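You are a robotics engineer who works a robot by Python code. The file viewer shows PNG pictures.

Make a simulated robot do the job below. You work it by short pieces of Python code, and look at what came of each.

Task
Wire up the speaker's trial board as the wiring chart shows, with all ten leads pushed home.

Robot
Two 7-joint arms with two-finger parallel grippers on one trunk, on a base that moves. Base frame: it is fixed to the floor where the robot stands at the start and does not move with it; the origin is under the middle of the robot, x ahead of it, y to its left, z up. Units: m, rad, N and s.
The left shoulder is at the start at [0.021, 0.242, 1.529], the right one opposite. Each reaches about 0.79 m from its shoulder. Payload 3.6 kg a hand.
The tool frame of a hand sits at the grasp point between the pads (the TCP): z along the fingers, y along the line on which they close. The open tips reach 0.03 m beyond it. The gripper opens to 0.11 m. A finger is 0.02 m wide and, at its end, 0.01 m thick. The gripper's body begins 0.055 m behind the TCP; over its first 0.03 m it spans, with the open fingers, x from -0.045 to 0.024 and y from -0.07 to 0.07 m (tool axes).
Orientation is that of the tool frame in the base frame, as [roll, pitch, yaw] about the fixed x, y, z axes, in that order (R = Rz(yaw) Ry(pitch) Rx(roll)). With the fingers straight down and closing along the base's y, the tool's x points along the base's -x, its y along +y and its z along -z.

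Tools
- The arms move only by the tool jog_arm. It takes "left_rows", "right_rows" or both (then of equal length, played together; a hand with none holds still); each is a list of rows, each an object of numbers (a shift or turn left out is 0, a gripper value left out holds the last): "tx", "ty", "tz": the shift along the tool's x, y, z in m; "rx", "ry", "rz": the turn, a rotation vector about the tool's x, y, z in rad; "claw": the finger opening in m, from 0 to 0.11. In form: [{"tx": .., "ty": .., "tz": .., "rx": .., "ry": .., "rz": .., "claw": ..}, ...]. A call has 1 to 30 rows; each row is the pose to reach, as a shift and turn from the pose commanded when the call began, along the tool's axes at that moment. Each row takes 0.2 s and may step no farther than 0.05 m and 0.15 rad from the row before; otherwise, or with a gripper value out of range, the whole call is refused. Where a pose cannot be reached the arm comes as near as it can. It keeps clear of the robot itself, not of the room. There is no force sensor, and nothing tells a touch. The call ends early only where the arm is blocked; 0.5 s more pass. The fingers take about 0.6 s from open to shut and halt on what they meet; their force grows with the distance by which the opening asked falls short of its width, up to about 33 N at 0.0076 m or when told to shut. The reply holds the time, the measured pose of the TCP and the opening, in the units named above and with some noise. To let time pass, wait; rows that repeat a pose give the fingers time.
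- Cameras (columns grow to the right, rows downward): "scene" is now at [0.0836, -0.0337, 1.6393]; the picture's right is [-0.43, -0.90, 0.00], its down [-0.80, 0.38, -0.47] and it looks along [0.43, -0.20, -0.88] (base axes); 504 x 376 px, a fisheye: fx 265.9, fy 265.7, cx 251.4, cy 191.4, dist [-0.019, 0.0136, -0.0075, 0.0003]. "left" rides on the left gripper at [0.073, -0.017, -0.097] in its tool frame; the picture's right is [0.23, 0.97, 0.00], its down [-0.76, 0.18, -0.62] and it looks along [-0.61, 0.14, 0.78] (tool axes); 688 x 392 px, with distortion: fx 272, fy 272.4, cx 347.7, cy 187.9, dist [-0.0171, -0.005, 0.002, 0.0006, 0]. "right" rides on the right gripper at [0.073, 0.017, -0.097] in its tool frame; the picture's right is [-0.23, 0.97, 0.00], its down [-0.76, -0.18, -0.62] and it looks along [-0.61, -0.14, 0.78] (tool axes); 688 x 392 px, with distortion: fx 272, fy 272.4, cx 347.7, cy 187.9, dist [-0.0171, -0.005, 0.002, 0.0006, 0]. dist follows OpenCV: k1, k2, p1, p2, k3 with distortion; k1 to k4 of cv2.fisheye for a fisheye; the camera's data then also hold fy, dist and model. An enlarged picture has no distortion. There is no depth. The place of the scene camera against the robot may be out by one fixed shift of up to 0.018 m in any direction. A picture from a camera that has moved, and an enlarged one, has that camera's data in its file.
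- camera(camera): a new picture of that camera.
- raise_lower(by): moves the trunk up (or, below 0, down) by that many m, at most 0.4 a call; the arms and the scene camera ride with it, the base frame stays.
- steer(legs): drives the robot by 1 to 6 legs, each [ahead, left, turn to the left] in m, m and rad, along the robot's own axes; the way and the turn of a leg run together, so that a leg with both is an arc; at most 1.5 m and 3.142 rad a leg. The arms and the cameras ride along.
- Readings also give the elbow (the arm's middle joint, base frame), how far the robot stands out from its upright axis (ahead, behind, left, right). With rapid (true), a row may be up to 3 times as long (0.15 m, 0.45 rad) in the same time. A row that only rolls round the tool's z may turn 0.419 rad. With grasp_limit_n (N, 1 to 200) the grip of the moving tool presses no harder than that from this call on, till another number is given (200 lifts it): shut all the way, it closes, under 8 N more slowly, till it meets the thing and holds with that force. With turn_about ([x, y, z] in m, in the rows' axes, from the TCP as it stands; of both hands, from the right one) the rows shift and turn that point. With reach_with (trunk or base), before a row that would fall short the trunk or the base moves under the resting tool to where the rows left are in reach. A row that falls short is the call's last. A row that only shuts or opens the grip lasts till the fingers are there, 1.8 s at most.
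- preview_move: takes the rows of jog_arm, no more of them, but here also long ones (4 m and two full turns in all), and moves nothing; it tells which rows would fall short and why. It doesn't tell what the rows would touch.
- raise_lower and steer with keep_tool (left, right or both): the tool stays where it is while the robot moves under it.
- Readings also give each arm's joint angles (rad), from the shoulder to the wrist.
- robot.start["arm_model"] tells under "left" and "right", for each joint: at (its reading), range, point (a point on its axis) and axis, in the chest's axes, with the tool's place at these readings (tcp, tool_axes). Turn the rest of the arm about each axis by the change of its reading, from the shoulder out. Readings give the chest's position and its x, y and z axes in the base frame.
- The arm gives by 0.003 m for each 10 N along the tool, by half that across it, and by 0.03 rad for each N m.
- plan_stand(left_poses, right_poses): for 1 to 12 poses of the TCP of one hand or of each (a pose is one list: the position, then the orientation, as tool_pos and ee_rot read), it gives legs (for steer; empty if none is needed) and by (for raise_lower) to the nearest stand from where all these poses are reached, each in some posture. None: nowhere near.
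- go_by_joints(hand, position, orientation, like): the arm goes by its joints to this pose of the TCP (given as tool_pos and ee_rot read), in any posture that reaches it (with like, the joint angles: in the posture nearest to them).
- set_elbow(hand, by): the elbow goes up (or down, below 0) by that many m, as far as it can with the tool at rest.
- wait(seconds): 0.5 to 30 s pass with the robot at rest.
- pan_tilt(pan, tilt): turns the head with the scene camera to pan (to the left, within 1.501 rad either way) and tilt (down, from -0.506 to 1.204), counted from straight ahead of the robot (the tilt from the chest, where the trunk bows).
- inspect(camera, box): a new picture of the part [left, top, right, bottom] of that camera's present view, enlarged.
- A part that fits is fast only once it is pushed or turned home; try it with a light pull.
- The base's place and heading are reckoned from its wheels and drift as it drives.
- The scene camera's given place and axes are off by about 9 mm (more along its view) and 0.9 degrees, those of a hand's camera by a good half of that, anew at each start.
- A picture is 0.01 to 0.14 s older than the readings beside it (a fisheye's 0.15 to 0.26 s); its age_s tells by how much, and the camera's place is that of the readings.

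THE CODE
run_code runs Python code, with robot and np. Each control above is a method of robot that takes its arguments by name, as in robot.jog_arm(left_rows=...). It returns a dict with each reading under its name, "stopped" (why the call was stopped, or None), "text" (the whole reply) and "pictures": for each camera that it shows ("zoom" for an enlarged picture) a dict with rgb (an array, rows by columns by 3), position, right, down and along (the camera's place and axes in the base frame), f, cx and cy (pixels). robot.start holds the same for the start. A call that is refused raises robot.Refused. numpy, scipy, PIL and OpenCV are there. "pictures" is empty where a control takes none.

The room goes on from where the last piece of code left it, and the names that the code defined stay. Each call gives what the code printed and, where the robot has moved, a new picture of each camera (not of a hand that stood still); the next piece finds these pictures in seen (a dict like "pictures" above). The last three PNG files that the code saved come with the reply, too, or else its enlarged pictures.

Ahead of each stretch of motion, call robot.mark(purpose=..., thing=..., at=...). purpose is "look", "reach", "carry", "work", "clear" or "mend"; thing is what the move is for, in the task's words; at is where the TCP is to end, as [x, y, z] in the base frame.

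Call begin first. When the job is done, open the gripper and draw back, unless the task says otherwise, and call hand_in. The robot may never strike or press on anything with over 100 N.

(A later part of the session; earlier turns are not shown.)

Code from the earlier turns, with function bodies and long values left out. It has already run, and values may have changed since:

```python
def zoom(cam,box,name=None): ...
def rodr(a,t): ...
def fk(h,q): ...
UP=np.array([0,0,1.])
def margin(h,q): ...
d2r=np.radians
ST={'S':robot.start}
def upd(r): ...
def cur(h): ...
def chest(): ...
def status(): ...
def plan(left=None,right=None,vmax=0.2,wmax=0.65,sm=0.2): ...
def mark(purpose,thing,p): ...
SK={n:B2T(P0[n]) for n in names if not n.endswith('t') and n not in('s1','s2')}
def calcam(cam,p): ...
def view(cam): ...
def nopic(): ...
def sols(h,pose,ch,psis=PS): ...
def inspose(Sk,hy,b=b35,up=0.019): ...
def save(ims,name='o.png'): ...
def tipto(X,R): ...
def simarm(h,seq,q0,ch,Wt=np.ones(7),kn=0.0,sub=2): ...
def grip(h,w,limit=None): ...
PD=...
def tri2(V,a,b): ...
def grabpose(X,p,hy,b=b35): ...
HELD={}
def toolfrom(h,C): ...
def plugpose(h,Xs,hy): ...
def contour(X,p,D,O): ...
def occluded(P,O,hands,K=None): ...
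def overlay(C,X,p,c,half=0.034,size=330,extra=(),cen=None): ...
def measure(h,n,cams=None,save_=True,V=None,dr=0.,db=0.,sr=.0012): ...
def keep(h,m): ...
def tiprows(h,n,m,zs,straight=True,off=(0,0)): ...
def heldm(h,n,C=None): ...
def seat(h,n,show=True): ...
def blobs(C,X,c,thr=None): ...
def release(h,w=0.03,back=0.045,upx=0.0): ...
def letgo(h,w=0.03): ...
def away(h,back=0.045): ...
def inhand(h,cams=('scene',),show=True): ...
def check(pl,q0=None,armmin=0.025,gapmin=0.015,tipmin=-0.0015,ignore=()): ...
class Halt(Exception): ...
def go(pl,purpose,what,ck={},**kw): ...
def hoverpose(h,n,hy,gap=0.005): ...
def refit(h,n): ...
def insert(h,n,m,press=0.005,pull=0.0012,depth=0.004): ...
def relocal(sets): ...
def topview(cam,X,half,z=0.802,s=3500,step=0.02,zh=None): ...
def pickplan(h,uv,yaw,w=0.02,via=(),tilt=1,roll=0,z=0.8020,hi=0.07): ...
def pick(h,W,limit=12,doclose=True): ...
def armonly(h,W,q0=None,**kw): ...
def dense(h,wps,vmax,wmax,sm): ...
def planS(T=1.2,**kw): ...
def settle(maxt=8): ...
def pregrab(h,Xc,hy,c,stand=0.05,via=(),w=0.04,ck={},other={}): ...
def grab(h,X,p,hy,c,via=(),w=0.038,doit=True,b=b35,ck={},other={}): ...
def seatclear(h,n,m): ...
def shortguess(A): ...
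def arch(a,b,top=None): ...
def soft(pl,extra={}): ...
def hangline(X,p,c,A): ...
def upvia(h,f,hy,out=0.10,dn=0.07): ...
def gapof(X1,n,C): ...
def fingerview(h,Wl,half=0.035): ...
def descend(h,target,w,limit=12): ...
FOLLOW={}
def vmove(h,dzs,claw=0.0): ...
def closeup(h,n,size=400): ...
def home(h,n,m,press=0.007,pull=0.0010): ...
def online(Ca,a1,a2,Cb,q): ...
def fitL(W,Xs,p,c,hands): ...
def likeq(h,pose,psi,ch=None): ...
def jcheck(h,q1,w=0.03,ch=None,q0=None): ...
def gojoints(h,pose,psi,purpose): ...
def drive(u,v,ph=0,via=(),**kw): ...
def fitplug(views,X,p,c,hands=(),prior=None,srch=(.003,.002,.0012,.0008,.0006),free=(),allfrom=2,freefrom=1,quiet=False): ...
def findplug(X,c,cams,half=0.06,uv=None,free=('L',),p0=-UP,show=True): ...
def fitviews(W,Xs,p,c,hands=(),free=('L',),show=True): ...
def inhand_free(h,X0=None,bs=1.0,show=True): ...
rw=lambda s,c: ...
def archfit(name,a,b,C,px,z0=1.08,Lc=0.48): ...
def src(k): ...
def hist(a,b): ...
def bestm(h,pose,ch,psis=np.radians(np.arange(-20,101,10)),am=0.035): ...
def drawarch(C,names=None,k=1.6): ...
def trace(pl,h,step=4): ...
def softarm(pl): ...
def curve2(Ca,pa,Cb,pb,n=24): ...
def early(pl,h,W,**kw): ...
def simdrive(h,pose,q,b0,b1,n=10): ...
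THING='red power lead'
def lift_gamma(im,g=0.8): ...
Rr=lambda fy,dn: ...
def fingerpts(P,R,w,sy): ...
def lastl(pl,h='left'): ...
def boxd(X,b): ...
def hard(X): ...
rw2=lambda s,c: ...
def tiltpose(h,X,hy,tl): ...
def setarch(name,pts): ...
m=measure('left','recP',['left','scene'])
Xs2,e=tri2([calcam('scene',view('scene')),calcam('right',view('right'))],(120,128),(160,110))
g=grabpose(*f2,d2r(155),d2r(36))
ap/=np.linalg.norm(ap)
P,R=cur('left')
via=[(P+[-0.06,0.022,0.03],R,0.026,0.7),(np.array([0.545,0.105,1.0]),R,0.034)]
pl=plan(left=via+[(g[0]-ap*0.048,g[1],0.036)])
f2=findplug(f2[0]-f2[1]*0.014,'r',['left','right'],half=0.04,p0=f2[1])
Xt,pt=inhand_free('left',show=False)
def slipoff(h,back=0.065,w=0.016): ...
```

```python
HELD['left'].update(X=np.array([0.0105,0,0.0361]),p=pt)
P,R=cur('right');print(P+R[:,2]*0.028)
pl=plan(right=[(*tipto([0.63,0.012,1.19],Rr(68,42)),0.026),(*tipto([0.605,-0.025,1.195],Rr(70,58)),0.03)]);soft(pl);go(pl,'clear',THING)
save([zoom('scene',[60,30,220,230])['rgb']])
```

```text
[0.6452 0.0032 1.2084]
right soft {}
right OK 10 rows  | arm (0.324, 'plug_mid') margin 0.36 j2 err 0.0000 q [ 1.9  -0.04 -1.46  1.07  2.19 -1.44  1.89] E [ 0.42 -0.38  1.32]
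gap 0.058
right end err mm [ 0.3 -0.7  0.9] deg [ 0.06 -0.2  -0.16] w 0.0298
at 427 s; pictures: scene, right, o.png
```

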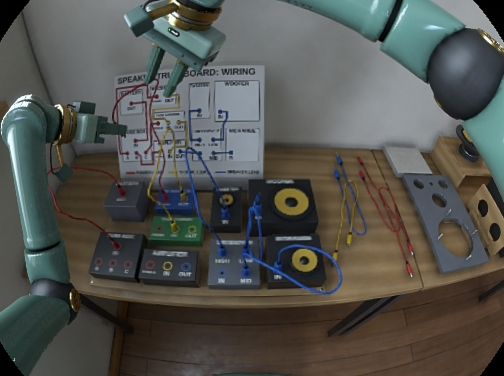

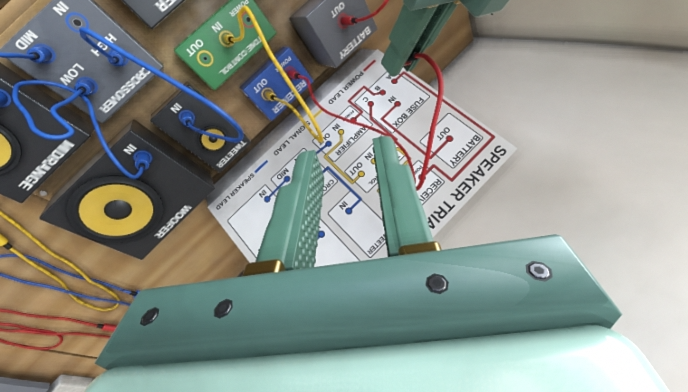

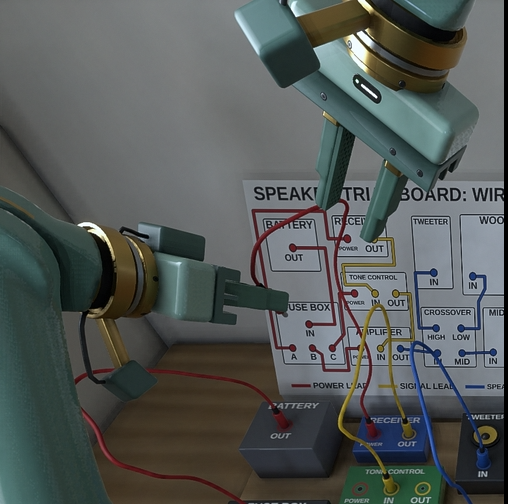

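```python
hv=hoverpose('left','A',d2r(140))
Wp=pickplan('right',(0.608,-0.572),0,w=0.012,hi=0.025)
WR=[(np.array([0.59,-0.20,1.21]),Rr(74,62),0.02),(np.array([0.59,-0.42,1.08]),Rr(80,72),0.016),(Wp[0][0]+[-0.005,0.005,0.05],Wp[0][1],0.012),Wp[0]+(0.5,)]
WL=[(*plugpose('left',[0.53,0.095,1.075],d2r(142)),0),(*plugpose('left',[0.442,0.125,1.02],d2r(124)),0),(*plugpose('left',[0.44,0.185,0.92],d2r(132)),0),(hv[0]+[-0.003,0,0.012],hv[1],0),(*hv,0,0.5)]
pl=lastl(plan(left=WL,right=WR,vmax=0.18));soft(pl);go(pl,'carry',THING+' to FUSE BOX A');status()
if ST['S']['left_grip_width']<0.008: raise Halt('plug lost')
m=measure('left','A',['left','scene']);seatclear('left','A',m)
save([fingerview('right',Wp[1])],'z1.png')
```

```text
right soft {}
left soft {'bat-fI': '0.009@17'}
right OK 26 rows tip:0.025/table@25 | arm (0.181, 'baffle') margin 0.37 j2 err 0.0000 q [ 1.25  0.79 -1.52  1.05  1.83 -1.42  0.68] E [ 0.34 -0.62  1.15]
left OK 26 rows tip:0.020/fuse@24 finger:0.037/fuse@25 | arm (0.145, 'fuse') margin 0.24 j4 err 0.0000 q [ 0.19  0.04  0.73  1.98  1.56 -2.43 -0.23] E [0.17 0.1  0.94]
gap 0.073
right end err mm [-0.2  0.3  0.4] deg [ 0.1   0.26 -0.11] w 0.0126
left end err mm [-0.4  0.4 -0.9] deg [ 0.02  0.22 -0.02] w 0.0102
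t 432.8 chest [ 0.0995 -0.1735  1.2465] ypr [-0.3  5.7  0. ] out [0.601, 0.319, 0.511, 0.506]
left [0.453  0.2064 0.8954] z [ 0.448 -0.378 -0.81 ] x [-0.621  0.52  -0.586] w 0.0102 q [ 0.1   0.15  0.63  1.98  1.57 -2.27 -0.22] E [0.144 0.134 0.94 ]
right [ 0.6073 -0.5717  0.8554] z [ 0.013  0.002 -1.   ] x [-1.     0.002 -0.013] w 0.0126 q [ 1.25  0.79 -1.52  1.05  1.83 -1.42  0.69] E [ 0.339 -0.617  1.151]
left ring 0.92 shift mm [-0.8  1.   0.4]; scene ring 0.68 shift mm [-0.4 -0.4  0. ]; 
 hand only tip [-1.16  0.98  5.85] | all tip [-1.32  1.1   6.04] shoulder [-1.37  1.14 15.84] p [ 0.005 -0.005 -1.   ] [45, 15] 0.71 inhand [ 0.0103 -0.0002  0.0357] b 35.5
at home: {'tip': (0.0049, 'fuse'), 'finger': (0.0216, 'fuse'), 'body': (0.0707, 'fuse'), 'cam': (0.1007, 'fuse'), 'wrist': (0.1285, 'fuse')}
at 433 s; pictures: scene, right, left, o.png, z1.png
```

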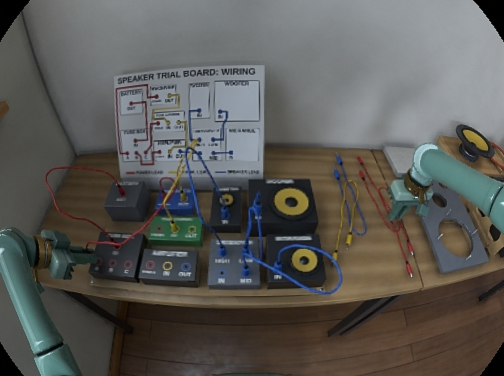

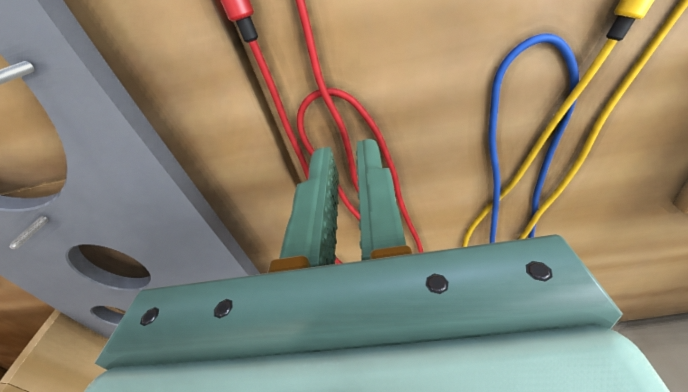

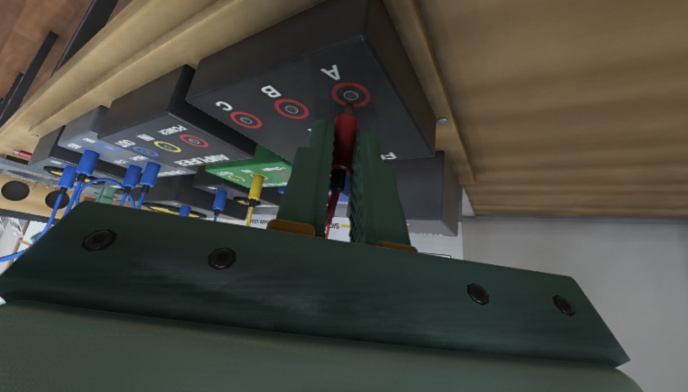

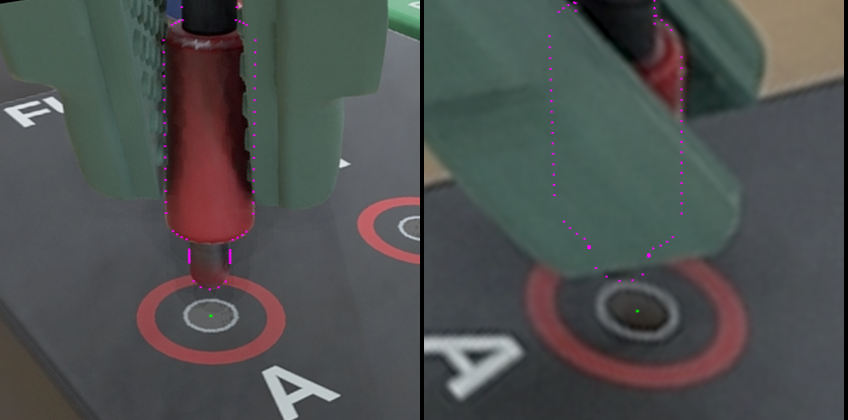

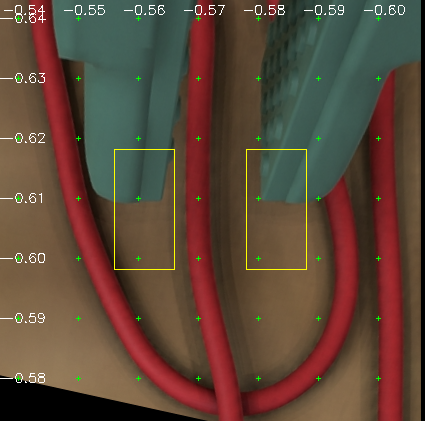

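```python
insert('left','A',m)
save([zoom('scene',[70,120,230,290])['rgb']],'z1.png')
```

```text
left ring 0.84 shift mm [-1.5  1.1  0. ]; 
 entered: tip [-0.16 -0.09 -2.3 ] slip [0.02 0.01 0.02]
left ring 0.66 shift mm [-1.   0.8  1.1]; 
 pressed: gap -0.48 slip [-0.08 -0.03 -0.08]
left ring 0.67 shift mm [-1.   0.9 -0.4]; 
 pulled: gap -0.35
A HOME
at 436 s; pictures: scene, left, o.png, z1.png
```

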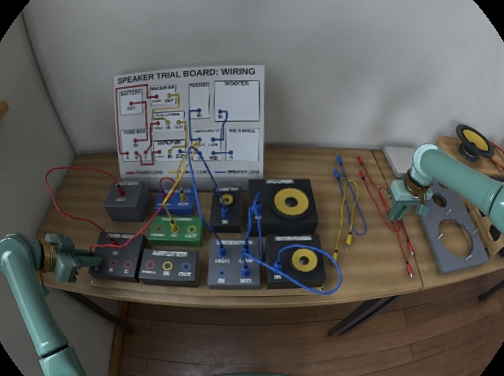

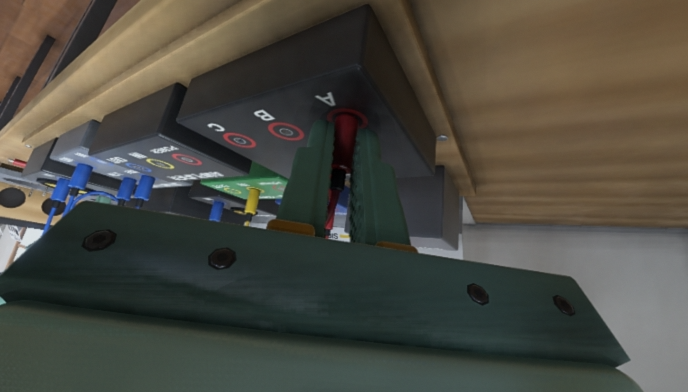

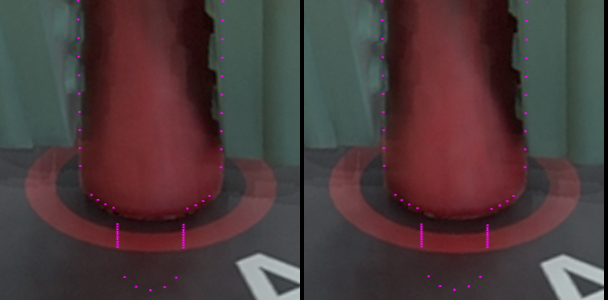

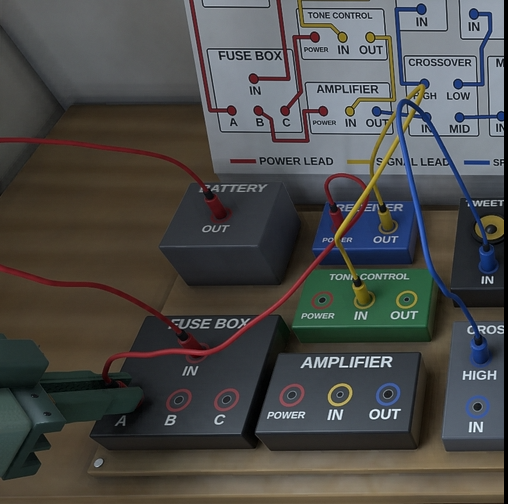

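```python
Zs=zoom('scene',[70,120,230,290]);Cz=calcam('scene',Zs)
archfit('recP-A','recP','A',Cz,[(331,200),(328,185),(340,175),(358,181),(364,198),(355,222),(330,252),(300,285),(270,318),(235,342),(200,352),(150,353),(118,357),(107,368),(108,382)],z0=1.0)
letgo('left')
wait_l=inspose([0.425,0.16,0.925],d2r(140))
pl=plan(left=away('left',0.05)+[(*wait_l,0.036)]);soft(pl)
go(pl,'clear',THING,dict(ignore=['A']))
Zs=zoom('scene',[70,120,230,290]);save([Zs['rgb'],view('left')['rgb']])
```

```text
recP-A [[0.655, 0.042, 0.926], [0.616, 0.002, 0.963], [0.553, -0.011, 0.98], [0.501, 0.015, 0.979], [0.46, 0.053, 0.963], [0.453, 0.119, 0.951], [0.46, 0.17, 0.925]]
left width 0.0303 t 436.4
left soft {'bat-fI': '0.023@5', 'recP-A': '0.012@3'}
left OK 8 rows tip:0.005/fuse@0 finger:0.022/fuse@0 | arm (0.159, 'fuse') margin 0.22 j4 err 0.0000 q [-0.03  0.28  0.54  2.29  1.79 -2.35  0.18] E [0.11 0.17 0.95]
gap 0.568
left end err mm [-0.1 -1.5 -0.3] deg [-0.09  0.    0.08] w 0.0356
at 439 s; pictures: scene, left, o.png
```

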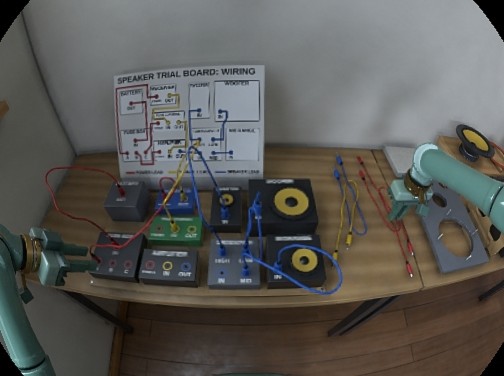

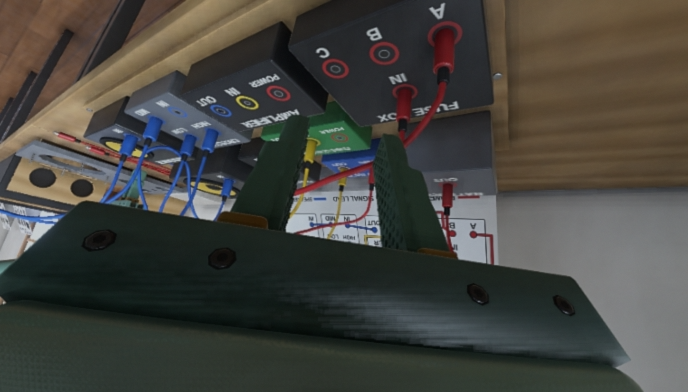

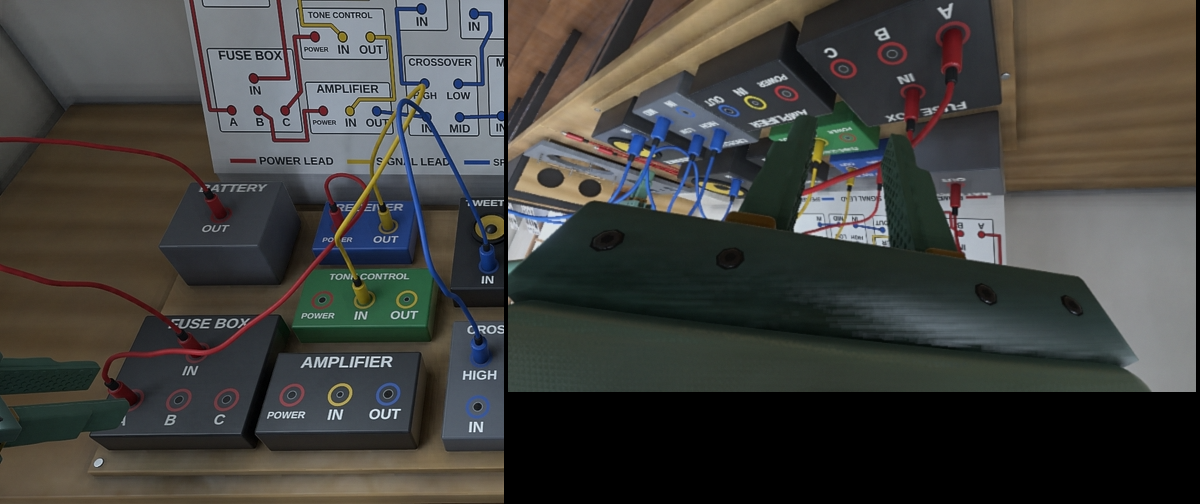

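```python
Cl=calcam('left',view('left'));Cz=calcam('scene',Zs)
sp=[(108,382),(107,368),(118,357),(150,353),(200,352),(235,342),(270,318),(300,285),(330,252),(355,222),(364,198),(358,181),(340,175),(328,185),(331,200)]
print(curve2(Cl,[(442,82),(432,112),(412,138),(378,160),(340,175),(300,191)],Cz,sp[:9],8).round(3))
print(curve2(Cl,[(295,233),(335,226),(362,217),(371,195)],Cz,sp[8:],5).round(3))
print(curve2(Cl,[(306,165),(303,185),(296,205),(290,218)],Cz,[(358,282),(348,262),(338,238),(345,220),(370,182),(400,130)],4).round(3))
save([zoom('scene',[130,125,230,245])['rgb'],zoom('left',[230,120,410,250])['rgb']])
```

```text
[[0.462 0.198 0.883 0.001]
 [0.49  0.186 0.879 0.   ]
 [0.475 0.181 0.905 0.   ]
 [0.466 0.172 0.92  0.   ]
 [0.461 0.16  0.931 0.   ]
 [0.46  0.144 0.936 0.   ]
 [0.566 0.046 0.9   0.   ]
 [0.528 0.045 0.924 0.   ]]
[[ 0.59  -0.005  0.958  0.   ]
 [ 0.624  0.004  0.946  0.   ]
 [ 0.65   0.022  0.933  0.   ]
 [ 0.673  0.043  0.915  0.001]
 [ 0.666  0.057  0.885  0.   ]]
[[0.567 0.011 0.876 0.   ]
 [0.567 0.013 0.9   0.   ]
 [0.564 0.012 0.924 0.   ]
 [0.56  0.009 0.946 0.   ]]
at 439 s; pictures: o.png
```

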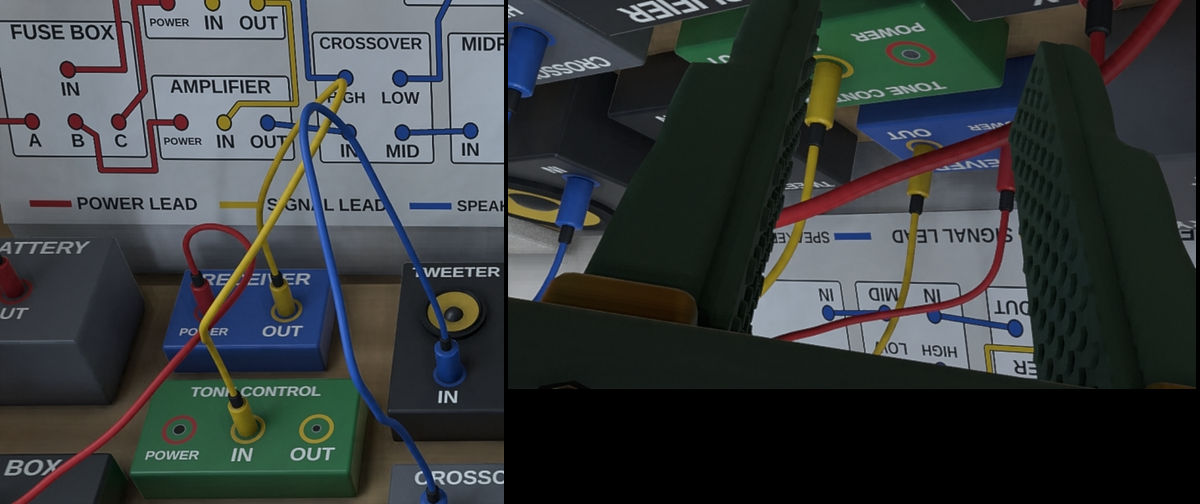

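```python
setarch('recP-A',[[0.664,0.057,0.885],[0.668,0.045,0.915],[0.65,0.022,0.935],[0.59,-0.005,0.958],[0.54,0.003,0.958],[0.495,0.035,0.953],[0.467,0.09,0.945],[0.46,0.144,0.936],[0.464,0.178,0.917],[0.463,0.198,0.885]])
archfit('recO-toneI','recO','toneI',Cz,[(381,205),(373,180),(378,145),(398,112),(423,86),(421,100),(400,135),(370,185),(345,222),(338,240),(348,262),(358,282)])
descend('right',(Wp[1][0]+[0.002,0.0008,0.001],Wp[1][1]),0.010)
P,R=cur('right')
W1=[(P+[-0.003,0.002,0.035],R,0,0.6),(*tipto([0.585,-0.555,0.92],Rr(82,80)),0,0.6),(*tipto([0.56,-0.525,1.04],Rr(66,56)),0,0.7)]
go(plan(right=W1,vmax=0.18),'carry',THING);status()
save([zoom('scene',[330,130,450,290])['rgb']])
```

```text
recP-A length 0.438
recO-toneI [[0.666, 0.004, 0.93], [0.672, -0.027, 0.99], [0.65, -0.062, 1.042], [0.598, -0.069, 1.061], [0.553, -0.043, 1.04], [0.544, -0.005, 0.985], [0.559, 0.01, 0.931]]
right width 0.003 t 440.1
right OK 16 rows tip:0.000/table@0 finger:0.022/table@0 | arm (0.158, 'baffle') margin 0.52 j5 err 0.0000 q [ 1.41  1.29 -1.32  1.64  2.35 -1.39  1.07] E [ 0.23 -0.71  1.22]
gap 0.567
right end err mm [0.7 0.2 2.6] deg [-0.38  0.24 -0.11] w 0.0039
t 443.8 chest [ 0.1001 -0.174   1.2468] ypr [-0.3  5.7  0. ] out [0.526, 0.319, 0.472, 0.595]
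left [0.4166 0.1654 0.9593] z [ 0.442 -0.369 -0.818] x [-0.628  0.524 -0.575] w 0.0356 q [-0.04  0.28  0.53  2.3   1.78 -2.34  0.18] E [0.105 0.172 0.949]
right [ 0.5543 -0.5391  1.0658] z [ 0.225  0.505 -0.833] x [-0.913  0.409  0.001] w 0.0039 q [ 1.41  1.28 -1.31  1.64  2.34 -1.4   1.09] E [ 0.231 -0.706  1.223]
at 444 s; pictures: scene, right, o.png
```

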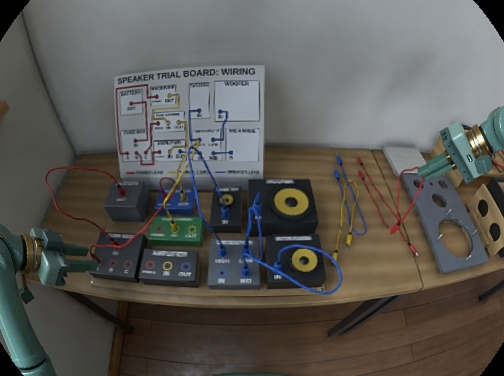

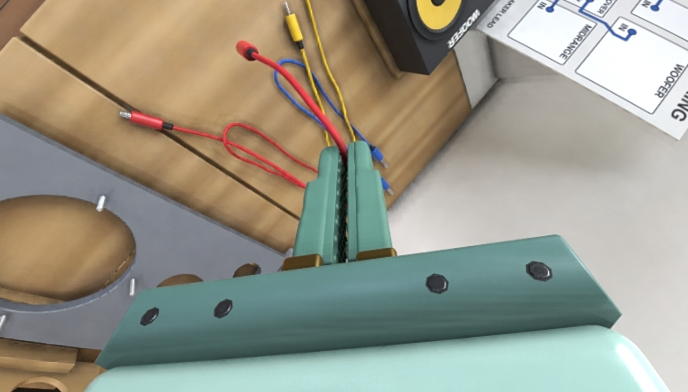

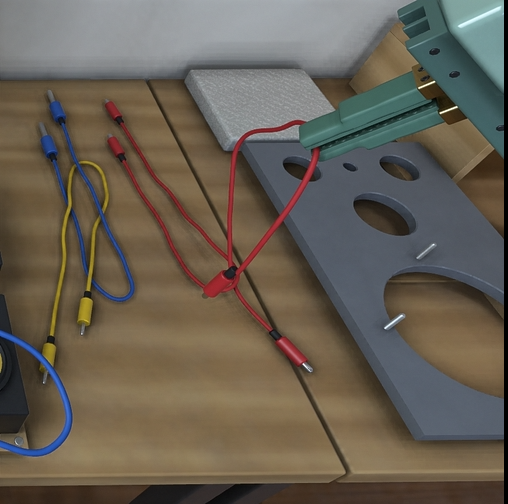

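```python
save([lift_gamma(zoom('right',[190,100,320,200])['rgb']),lift_gamma(zoom('scene',[365,180,425,250])['rgb'])])
```

```text
at 445 s; pictures: o.png
```

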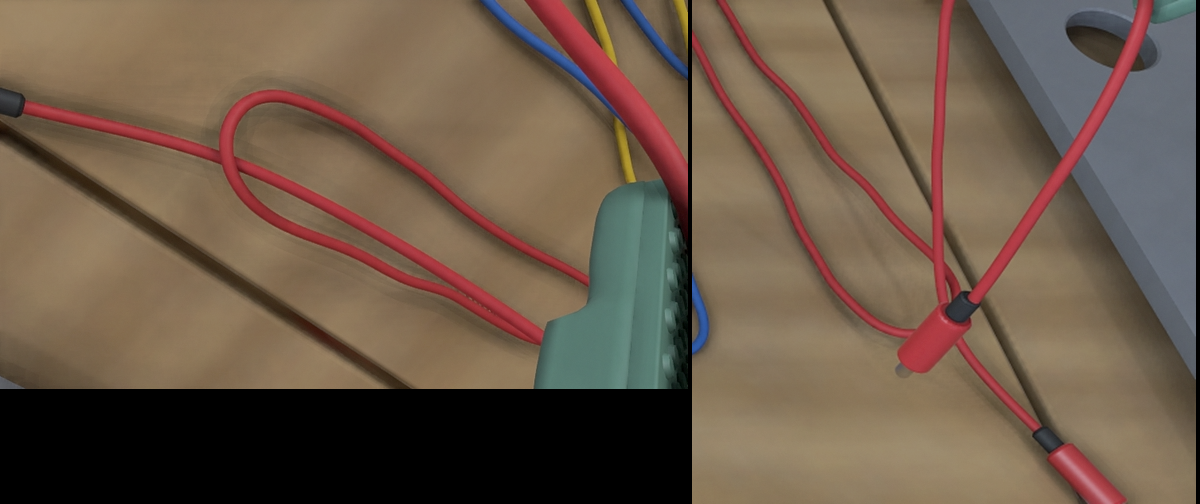

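```python
Wa=[(*tipto([0.625,-0.535,1.13],Rr(56,38)),0,0.6),(*tipto([0.645,-0.52,1.28],Rr(50,18)),0,0.7)]
def qelb(h,dz):
    E0=(chest()[0]+chest()[1]@fk(h,np.array(ST['S'][h+'_joint angles']))[2][3])[2]
    qs=[(abs(s[3][2]-E0-dz),s) for s in sols(h,cur(h),chest(),np.radians(np.arange(-10,110,3))) if s[2][5]<0 and s[2][1]<1.57 and -1.2<s[2][0]<2.3]
    return min(qs,key=lambda x:x[0])[1][2]
for dz in(0,-0.04,-0.08):
  for fy in(80,90):
    Wb=[(*tipto([0.60,-0.42,1.48],Rr(55,0)),0),(*tipto([0.50,-0.18,1.535],Rr(70,0)),0),(*tipto([0.425,0.06,1.51],Rr(fy,0)),0,0.8),(*tipto([0.415,0.085,1.35],Rr(fy,0)),0,0.7)]
    pl=planS(right=Wa+Wb,wmax=0.74,vmax=0.24);sm=simarm('right',pl['right'],qelb('right',dz) if dz else ST['S']['right_joint angles'],chest())
    print(dz,fy,'m %.2f'%min(margin('right',s[0]).min() for s in sm),'q6max %.2f'%max(s[0][5] for s in sm),sm[-1][0].round(2),sm[-1][1].round(2))
```

```text
0 80 m 0.16 q6max -0.28 [ 1.77  0.06 -1.32  1.89  0.73 -0.58  2.84] [ 0.43 -0.41  1.28]
0 90 m 0.25 q6max 0.37 [ 2.3   0.07 -1.86  1.78  1.91  0.37  1.64] [ 0.38 -0.41  1.42]
-0.04 80 m 0.38 q6max -0.77 [ 1.55 -0.03 -1.12  1.89  0.92 -0.77  2.52] [ 0.43 -0.38  1.22]
-0.04 90 m 0.39 q6max -0.61 [ 1.52 -0.01 -1.09  1.78  1.34 -0.61  2.02] [ 0.43 -0.39  1.21]
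-0.08 80 m 0.29 q6max -0.92 [ 1.4  -0.11 -1.    1.89  1.   -0.92  2.36] [ 0.42 -0.36  1.18]
-0.08 90 m 0.27 q6max -0.84 [ 1.35 -0.12 -0.92  1.78  1.36 -0.84  1.94] [ 0.42 -0.36  1.17]
at 445 s; pictures: none, as the robot has not moved
```

```python
mark('carry',THING,cur('right')[0]);upd(robot.set_elbow(hand='right',by=-0.06));print(ST['S']['right_joint angles'])
go(plan(right=Wa,vmax=0.17),'carry',THING)
save([zoom('scene',[330,110,480,290])['rgb']])
```

```text
[0.922, 1.164, -0.651, 1.644, 2.244, -1.674, 1.253]
right OK 16 rows  | arm (0.251, 'cabinet') margin 0.50 j5 err 0.0000 q [ 1.14  1.06 -0.42  1.47  2.35 -1.39  1.33] E [ 0.27 -0.68  1.19]
gap 0.567
right end err mm [-1.4 -0.2 -1. ] deg [ 0.16 -0.35  0.07] w 0.0034
at 450 s; pictures: scene, right, o.png
```

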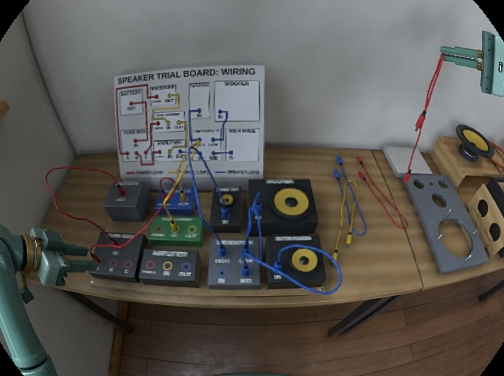

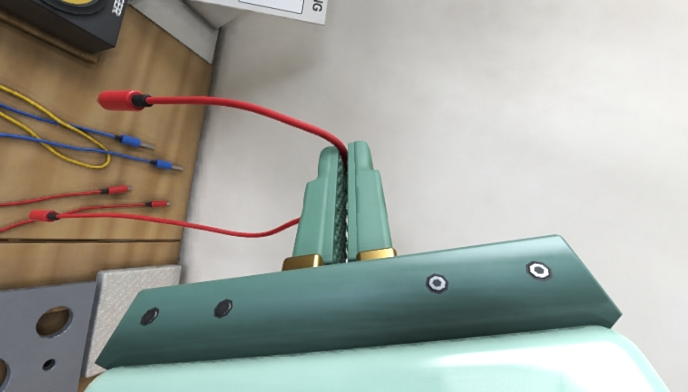

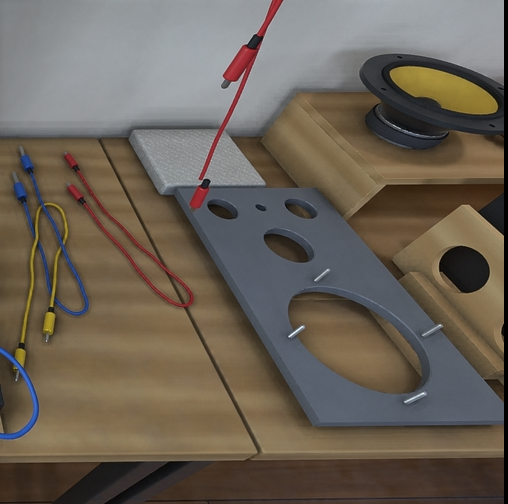

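```python
Wb=[(*tipto([0.60,-0.42,1.48],Rr(55,0)),0),(*tipto([0.50,-0.18,1.535],Rr(70,0)),0),(*tipto([0.415,0.05,1.51],Rr(86,0)),0,0.8),(*tipto([0.405,0.075,1.335],Rr(86,0)),0,0.7)]
pl=planS(right=Wb,wmax=0.74,vmax=0.22);wait_l=inspose([0.40,0.14,0.95],d2r(132))
pl=early(pl,'left',[(*wait_l,0.038)],vmax=0.1);trace(pl,'right',6)
go(pl,'carry',THING);upd(robot.wait(seconds=2.5));status();nopic()
```

```text
0 [ 0.64 -0.52  1.28] [ 1.13  1.05 -0.39  1.47  2.34 -1.4   1.33] E [ 0.27 -0.68  1.18] m0.52
6 [ 0.62 -0.46  1.4 ] [ 1.33  0.98 -0.4   1.58  2.32 -1.32  1.53] E [ 0.3  -0.67  1.21] m0.55
12 [ 0.54 -0.27  1.51] [ 1.68  0.69 -0.59  1.77  2.05 -1.13  1.96] E [ 0.37 -0.6   1.27] m0.74
18 [ 0.45 -0.05  1.52] [ 1.84  0.25 -0.79  1.75  1.73 -0.95  2.18] E [ 0.42 -0.47  1.32] m0.65
24 [0.41 0.06 1.43] [ 1.66 -0.01 -0.96  1.79  1.37 -0.78  2.22] E [ 0.43 -0.39  1.26] m0.39
30 [0.41 0.07 1.34] [ 1.43 -0.01 -1.06  1.9   1.12 -0.74  2.23] E [ 0.42 -0.39  1.19] m0.39
31 [0.41 0.07 1.34] [ 1.43 -0.01 -1.06  1.9   1.12 -0.74  2.23] E [ 0.42 -0.39  1.19] m0.39
left OK 32 rows  | arm (0.212, 'sill') margin 0.13 j4 err 0.0000 q [-0.09  0.4   0.52  2.38  1.97 -2.36  0.24] E [0.09 0.2  0.96]
right OK 32 rows  | arm (0.262, 'cabinet') margin 0.39 j2 err 0.0000 q [ 1.43 -0.01 -1.06  1.9   1.12 -0.74  2.23] E [ 0.42 -0.39  1.19]
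gap 0.169
left end err mm [2.6 1.4 0.3] deg [-0.05  0.31  0.1 ] w 0.0377
right end err mm [ 0.9 -0.1  0.8] deg [ 0.29  0.15 -0.12] w 0.0034
t 460.7 chest [ 0.0998 -0.174   1.2461] ypr [-0.3  5.8 -0. ] out [0.427, 0.319, 0.464, 0.305]
left [0.3953 0.1495 0.9849] z [ 0.38  -0.426 -0.821] x [-0.552  0.607 -0.571] w 0.0377 q [-0.09  0.42  0.52  2.38  1.98 -2.36  0.26] E [0.093 0.207 0.964]
right [0.404  0.0469 1.3359] z [0.072 0.997 0.005] x [-0.997  0.072  0.004] w 0.0034 q [ 1.44 -0.01 -1.06  1.91  1.11 -0.73  2.26] E [ 0.427 -0.389  1.188]
at 461 s; pictures: scene, right, left, n.png
```

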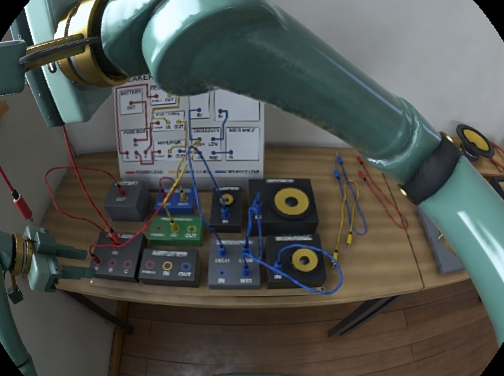

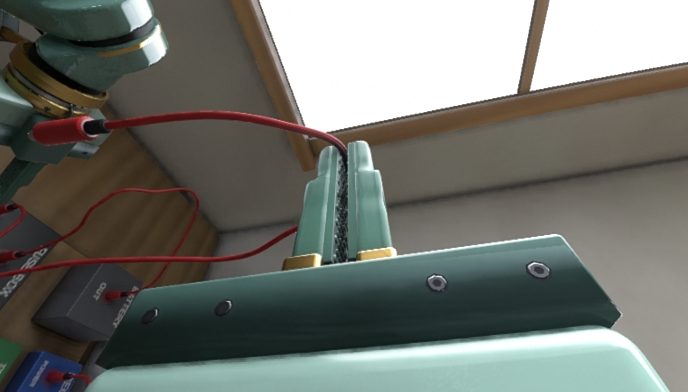

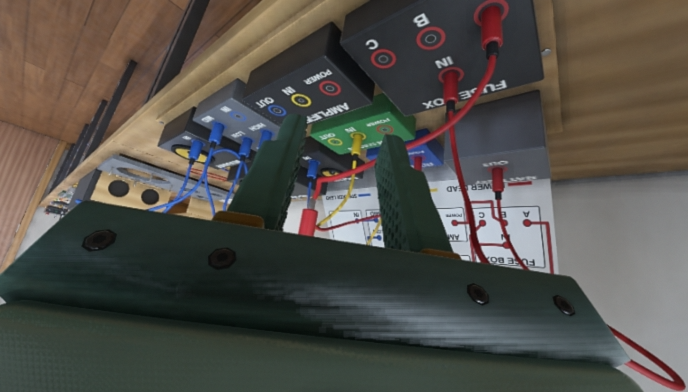

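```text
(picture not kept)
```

```python
Cs,Cl,Cr=[calcam(c,view(c)) for c in('scene','left','right')]
Xc,e=tri2([Cs,Cl],(113,237),(308,224));print(Xc,e)
Xs2,e=tri2([Cs,Cr],(24,210),(58,131));P,R=cur('right');OFF=R.T@(Xs2-P-R[:,2]*0.028);print('short',Xs2,e,OFF)
g=grabpose(Xc-UP*0.014,-UP,d2r(132));ap=g[1][:,2]*[1,1,0.4];ap/=np.linalg.norm(ap)
pl=plan(left=[(g[0]-ap*0.045,g[1],0.038),(*g,0.038)]);check(pl);soft(pl,{'short':np.linspace(Xs2-UP*0.025,Xs2+UP*0.08,10)})
```

```text
[0.4476 0.0777 0.994 ] 0.0015543966157334562
short [0.3535 0.0772 1.1981] 0.000721181677297917 [ 0.052  -0.1381 -0.0021]
left OK 8 rows  | arm (0.215, 'sill') margin 0.09 j4 err 0.0000 q [ 0.15  0.49  0.2   2.39  1.88 -2.33  0.52] E [0.16 0.22 0.97]
gap 0.124
left soft {'short': '0.033@7'}
at 461 s; pictures: none, as the robot has not moved
```

```python
pregrab('left',Xc,d2r(132),'r',stand=0.042,w=0.036)
try: f1=findplug(Xc,'r',['scene','left'],half=0.035)
except Halt as e: print(e)
```

```text
left OK 7 rows  | arm (0.215, 'sill') margin 0.07 j4 err 0.0000 q [ 0.07  0.6   0.34  2.44  2.03 -2.3   0.54] E [0.14 0.25 0.99]
gap 0.132
left end err mm [-0.6 -1.1  0.7] deg [ 0.35 -0.04  0.12] w 0.0363
{'L': 27.39}
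plug [0.4487 0.0736 0.9835] [-0.014  0.035 -0.999] [85, 85] 0.67 ray gap 0.2 mm
at 462 s; pictures: scene, left, o.png
```

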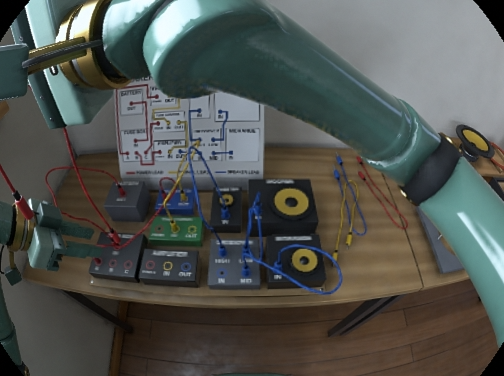

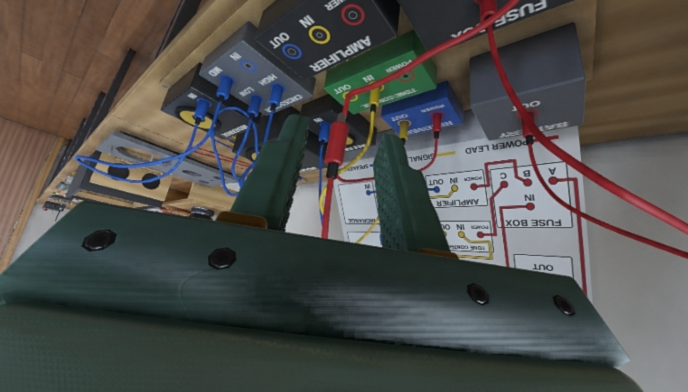

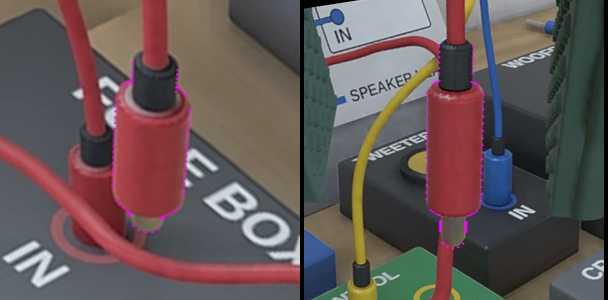

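```python
PD['r'].update(L=0.0275)
grab('left',*f1,d2r(132),'r',w=0.036);Xt,pt=inhand_free('left',show=False);print(HELD['left'])
HELD['left'].update(X=(Xt+HELD['left']['X'])/2*[1,0,1],p=pt)
hv=hoverpose('left','toneP',d2r(160))
WL=[(*plugpose('left',[0.438,0.068,0.93],d2r(136)),0),(*plugpose('left',[0.447,0.064,0.884],d2r(145)),0),(*plugpose('left',[0.51,0.058,0.878],d2r(156)),0,0.7),(hv[0]+[-0.006,0.001,0.008],hv[1],0,0.7),(*hv,0,0.4)]
WR=[(*tipto([0.425,0.065,1.275],Rr(86,0)),0),(*tipto([0.455,0.062,1.225],Rr(84,2)),0),(*tipto([0.535,0.065,1.213],Rr(78,4)),0,0.7),(*tipto([0.598,0.07,1.20],Rr(74,6)),0,0.55)]
pl=lastl(plan(left=WL,right=WR,vmax=0.15));check(pl);soft(pl);softarm(pl)
print([round(float(np.linalg.norm(pl['right'][i][0]+pl['right'][i][1][:,2]*0.028-(pl['left'][i][0]+pl['left'][i][1]@HELD['left']['X']+UP*0.038))),3) for i in range(0,len(pl['left']),2)]);nopic()
```

```text
left OK 10 rows  | arm (0.215, 'lwall') margin 0.06 j4 err 0.0000 q [ 0.18  0.55  0.13  2.39  1.86 -2.31  0.58] E [0.17 0.23 0.98]
gap 0.112
left end err mm [-0.2  0.5 -0.5] deg [-0.29  0.1  -0.51] w 0.0105
{'L': 25.77, 'Lp': 9.3}
in hand [ 0.0105 -0.0004  0.0359] [ 0.571 -0.006  0.821] [50] 0.57 tip corner above shoulder 5.2 mm
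{'X': array([0.0112, 0.    , 0.0353]), 'p': array([0.5736, 0.    , 0.8192]), 'c': 'r'}
right OK 16 rows  | arm (0.228, 'midc') margin 0.39 j2 err 0.0000 q [ 1.48  0.05 -1.38  1.36  1.51 -0.28  1.55] E [ 0.43 -0.4   1.19]
left OK 16 rows tip:0.015/plug_toneI@13 finger:0.017/plug_toneI@15 | arm (0.126, 'amp') margin 0.12 j4 err 0.0000 q [ 0.23 -0.01  0.1   1.94  0.79 -1.82  0.18] E [0.19 0.07 0.94]
gap 0.114
right soft {}
left soft {'recO-toneI': '0.006@15', 'bat-fI': '0.032@12', 'recP-A': '0.002@8'}
right arm soft {}
left arm soft {}
[0.317, 0.309, 0.301, 0.3, 0.3, 0.299, 0.302, 0.305]
at 465 s; pictures: scene, left, n.png
```

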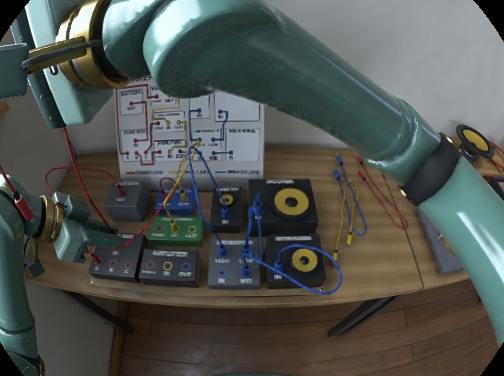

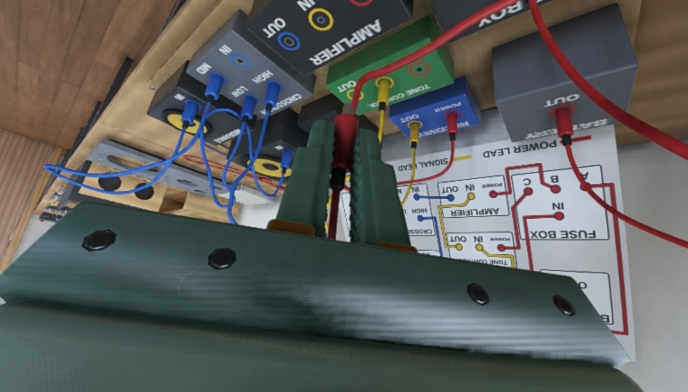

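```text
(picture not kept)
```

```python
go(pl,'carry',THING+' to TONE CONTROL POWER');status()
if ST['S']['left_grip_width']<0.008: raise Halt('plug lost')
m=measure('left','toneP',['left','scene']);seatclear('left','toneP',m)
save([zoom('scene',[60,60,240,290])['rgb']],'z1.png')
```

```text
right OK 16 rows  | arm (0.228, 'midc') margin 0.39 j2 err 0.0000 q [ 1.48  0.05 -1.38  1.36  1.51 -0.28  1.55] E [ 0.43 -0.4   1.19]
left OK 16 rows tip:0.015/plug_toneI@13 finger:0.017/plug_toneI@15 | arm (0.126, 'amp') margin 0.12 j4 err 0.0000 q [ 0.23 -0.01  0.1   1.94  0.79 -1.82  0.18] E [0.19 0.07 0.94]
gap 0.114
right end err mm [1.2 0.4 2.1] deg [ 0.   -0.12  0.02] w 0.0034
left end err mm [-0.6  0.8  0.1] deg [0.27 0.15 0.09] w 0.0105
t 468.6 chest [ 0.0995 -0.1736  1.2465] ypr [-0.3  5.7 -0. ] out [0.555, 0.319, 0.329, 0.302]
left [0.5565 0.0591 0.8945] z [ 0.537 -0.184 -0.823] x [-0.773  0.282 -0.568] w 0.0105 q [ 0.22 -0.01  0.1   1.94  0.79 -1.83  0.18] E [0.189 0.071 0.939]
right [0.5916 0.0436 1.2051] z [ 0.274  0.956 -0.104] x [-0.961  0.275 -0.002] w 0.0034 q [ 1.45  0.04 -1.33  1.36  1.5  -0.32  1.53] E [ 0.424 -0.403  1.183]
left ring 0.90 shift mm [-1.2  0.5  0.6]; scene ring 0.65 shift mm [-0.2 -0.3  0. ]; 
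 hand only tip [-2.04  2.03  6.23] | all tip [-2.4   2.08  6.54] shoulder [-2.51  2.06 16.34] p [ 0.012  0.002 -1.   ] [46, 0] 0.83 inhand [ 0.0106 -0.0005  0.0349] b 34.0
at home: {'tip': (0.0042, 'tone'), 'finger': (0.0048, 'plug_toneI'), 'body': (0.034, 'plug_fI'), 'cam': (0.0426, 'amp'), 'wrist': (0.0808, 'plug_fI')}
at 470 s; pictures: scene, right, left, o.png, z1.png
```

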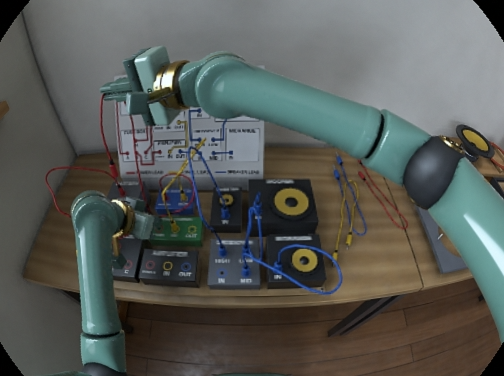

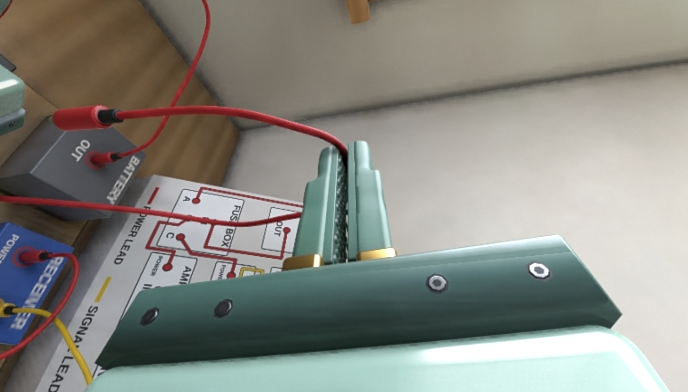

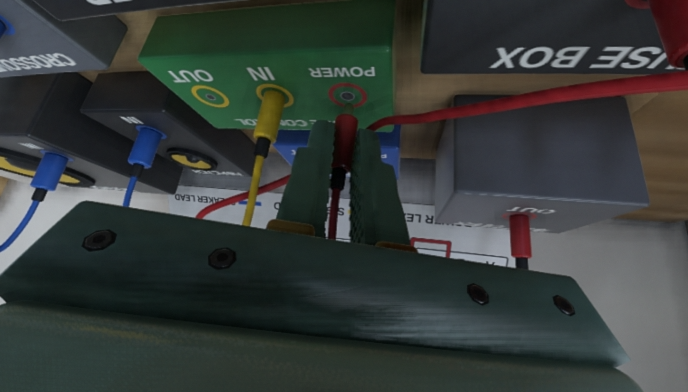

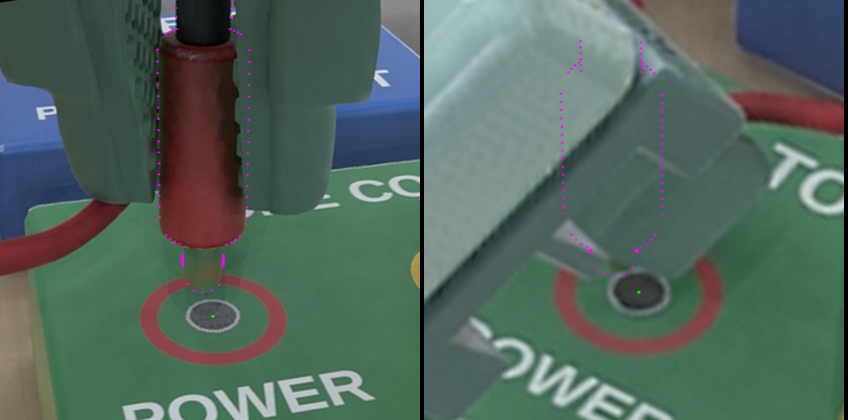

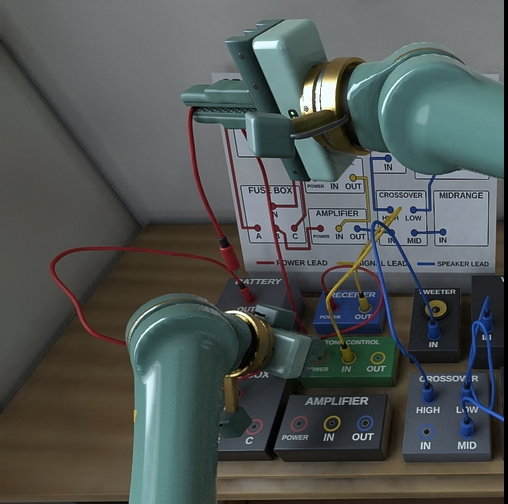

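```python
FOLLOW['right']=[0,0,-0.010]
insert('left','toneP',m)
```

```text
left ring 0.81 shift mm [-0.6  0.5  0.4]; 
 entered: tip [-1.34  0.2  -1.99] slip [-0.01  0.13 -0.07]
left ring 0.67 shift mm [0.4 0.3 0.6]; 
 pressed: gap 0.03 slip [-0.02  0.15 -0.09]
left ring 0.67 shift mm [-1.3  1.6 -0. ]; 
 pulled: gap 0.11
toneP HOME
at 475 s; pictures: scene, right, left, o.png
```

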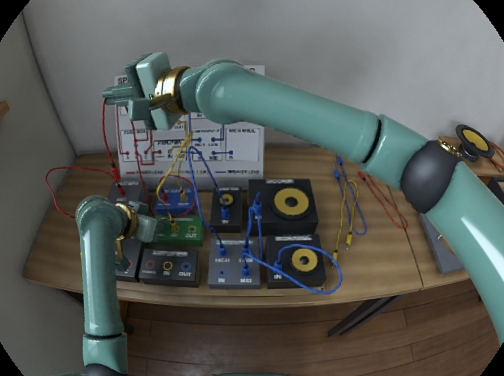

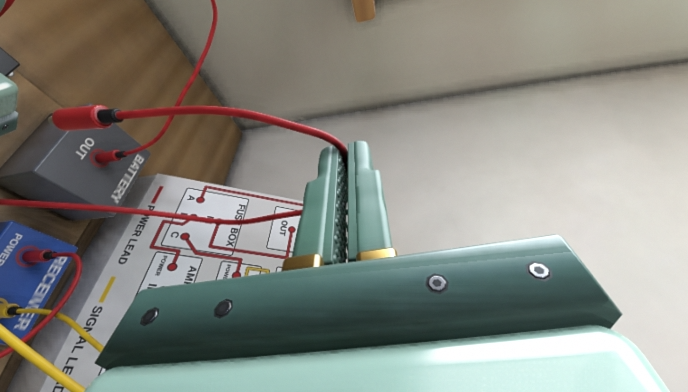

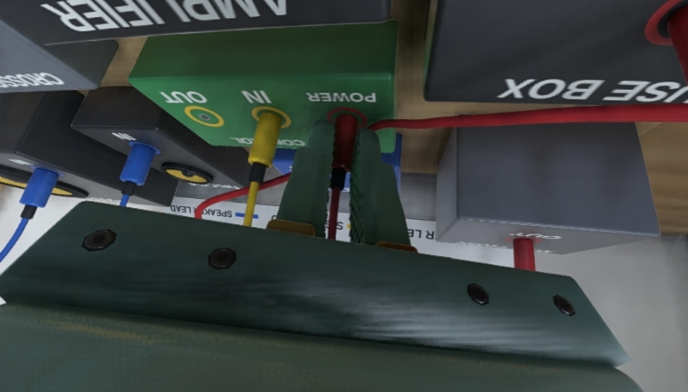

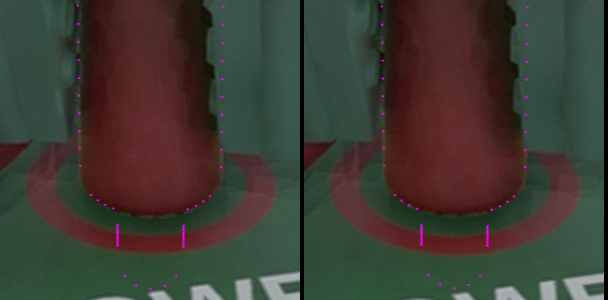

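```python
ims=[]
for k in range(3):
    m_,X1=refit('left','toneP');print(' gap %.2f'%(gapof(X1,'toneP',m_[4][0])*1000))
ims.append(overlay(m_[4][0],SK['toneP'],-UP,'r',half=0.011,size=600,cen=SK['toneP']+[0,0,0.002]))
z=zoom('left',[225,95,380,183]);save(ims+[lift_gamma(z['rgb'],0.6)]);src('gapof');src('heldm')
```

```text
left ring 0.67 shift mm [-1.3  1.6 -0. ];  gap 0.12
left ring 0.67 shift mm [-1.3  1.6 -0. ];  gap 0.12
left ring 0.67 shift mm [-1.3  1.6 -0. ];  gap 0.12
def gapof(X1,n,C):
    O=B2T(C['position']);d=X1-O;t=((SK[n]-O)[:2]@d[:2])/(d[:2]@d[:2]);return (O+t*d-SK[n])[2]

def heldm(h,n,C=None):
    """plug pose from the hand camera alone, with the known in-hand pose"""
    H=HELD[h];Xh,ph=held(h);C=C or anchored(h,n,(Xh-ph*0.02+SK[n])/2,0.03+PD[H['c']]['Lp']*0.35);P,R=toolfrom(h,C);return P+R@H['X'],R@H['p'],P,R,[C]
at 475 s; pictures: o.png
```

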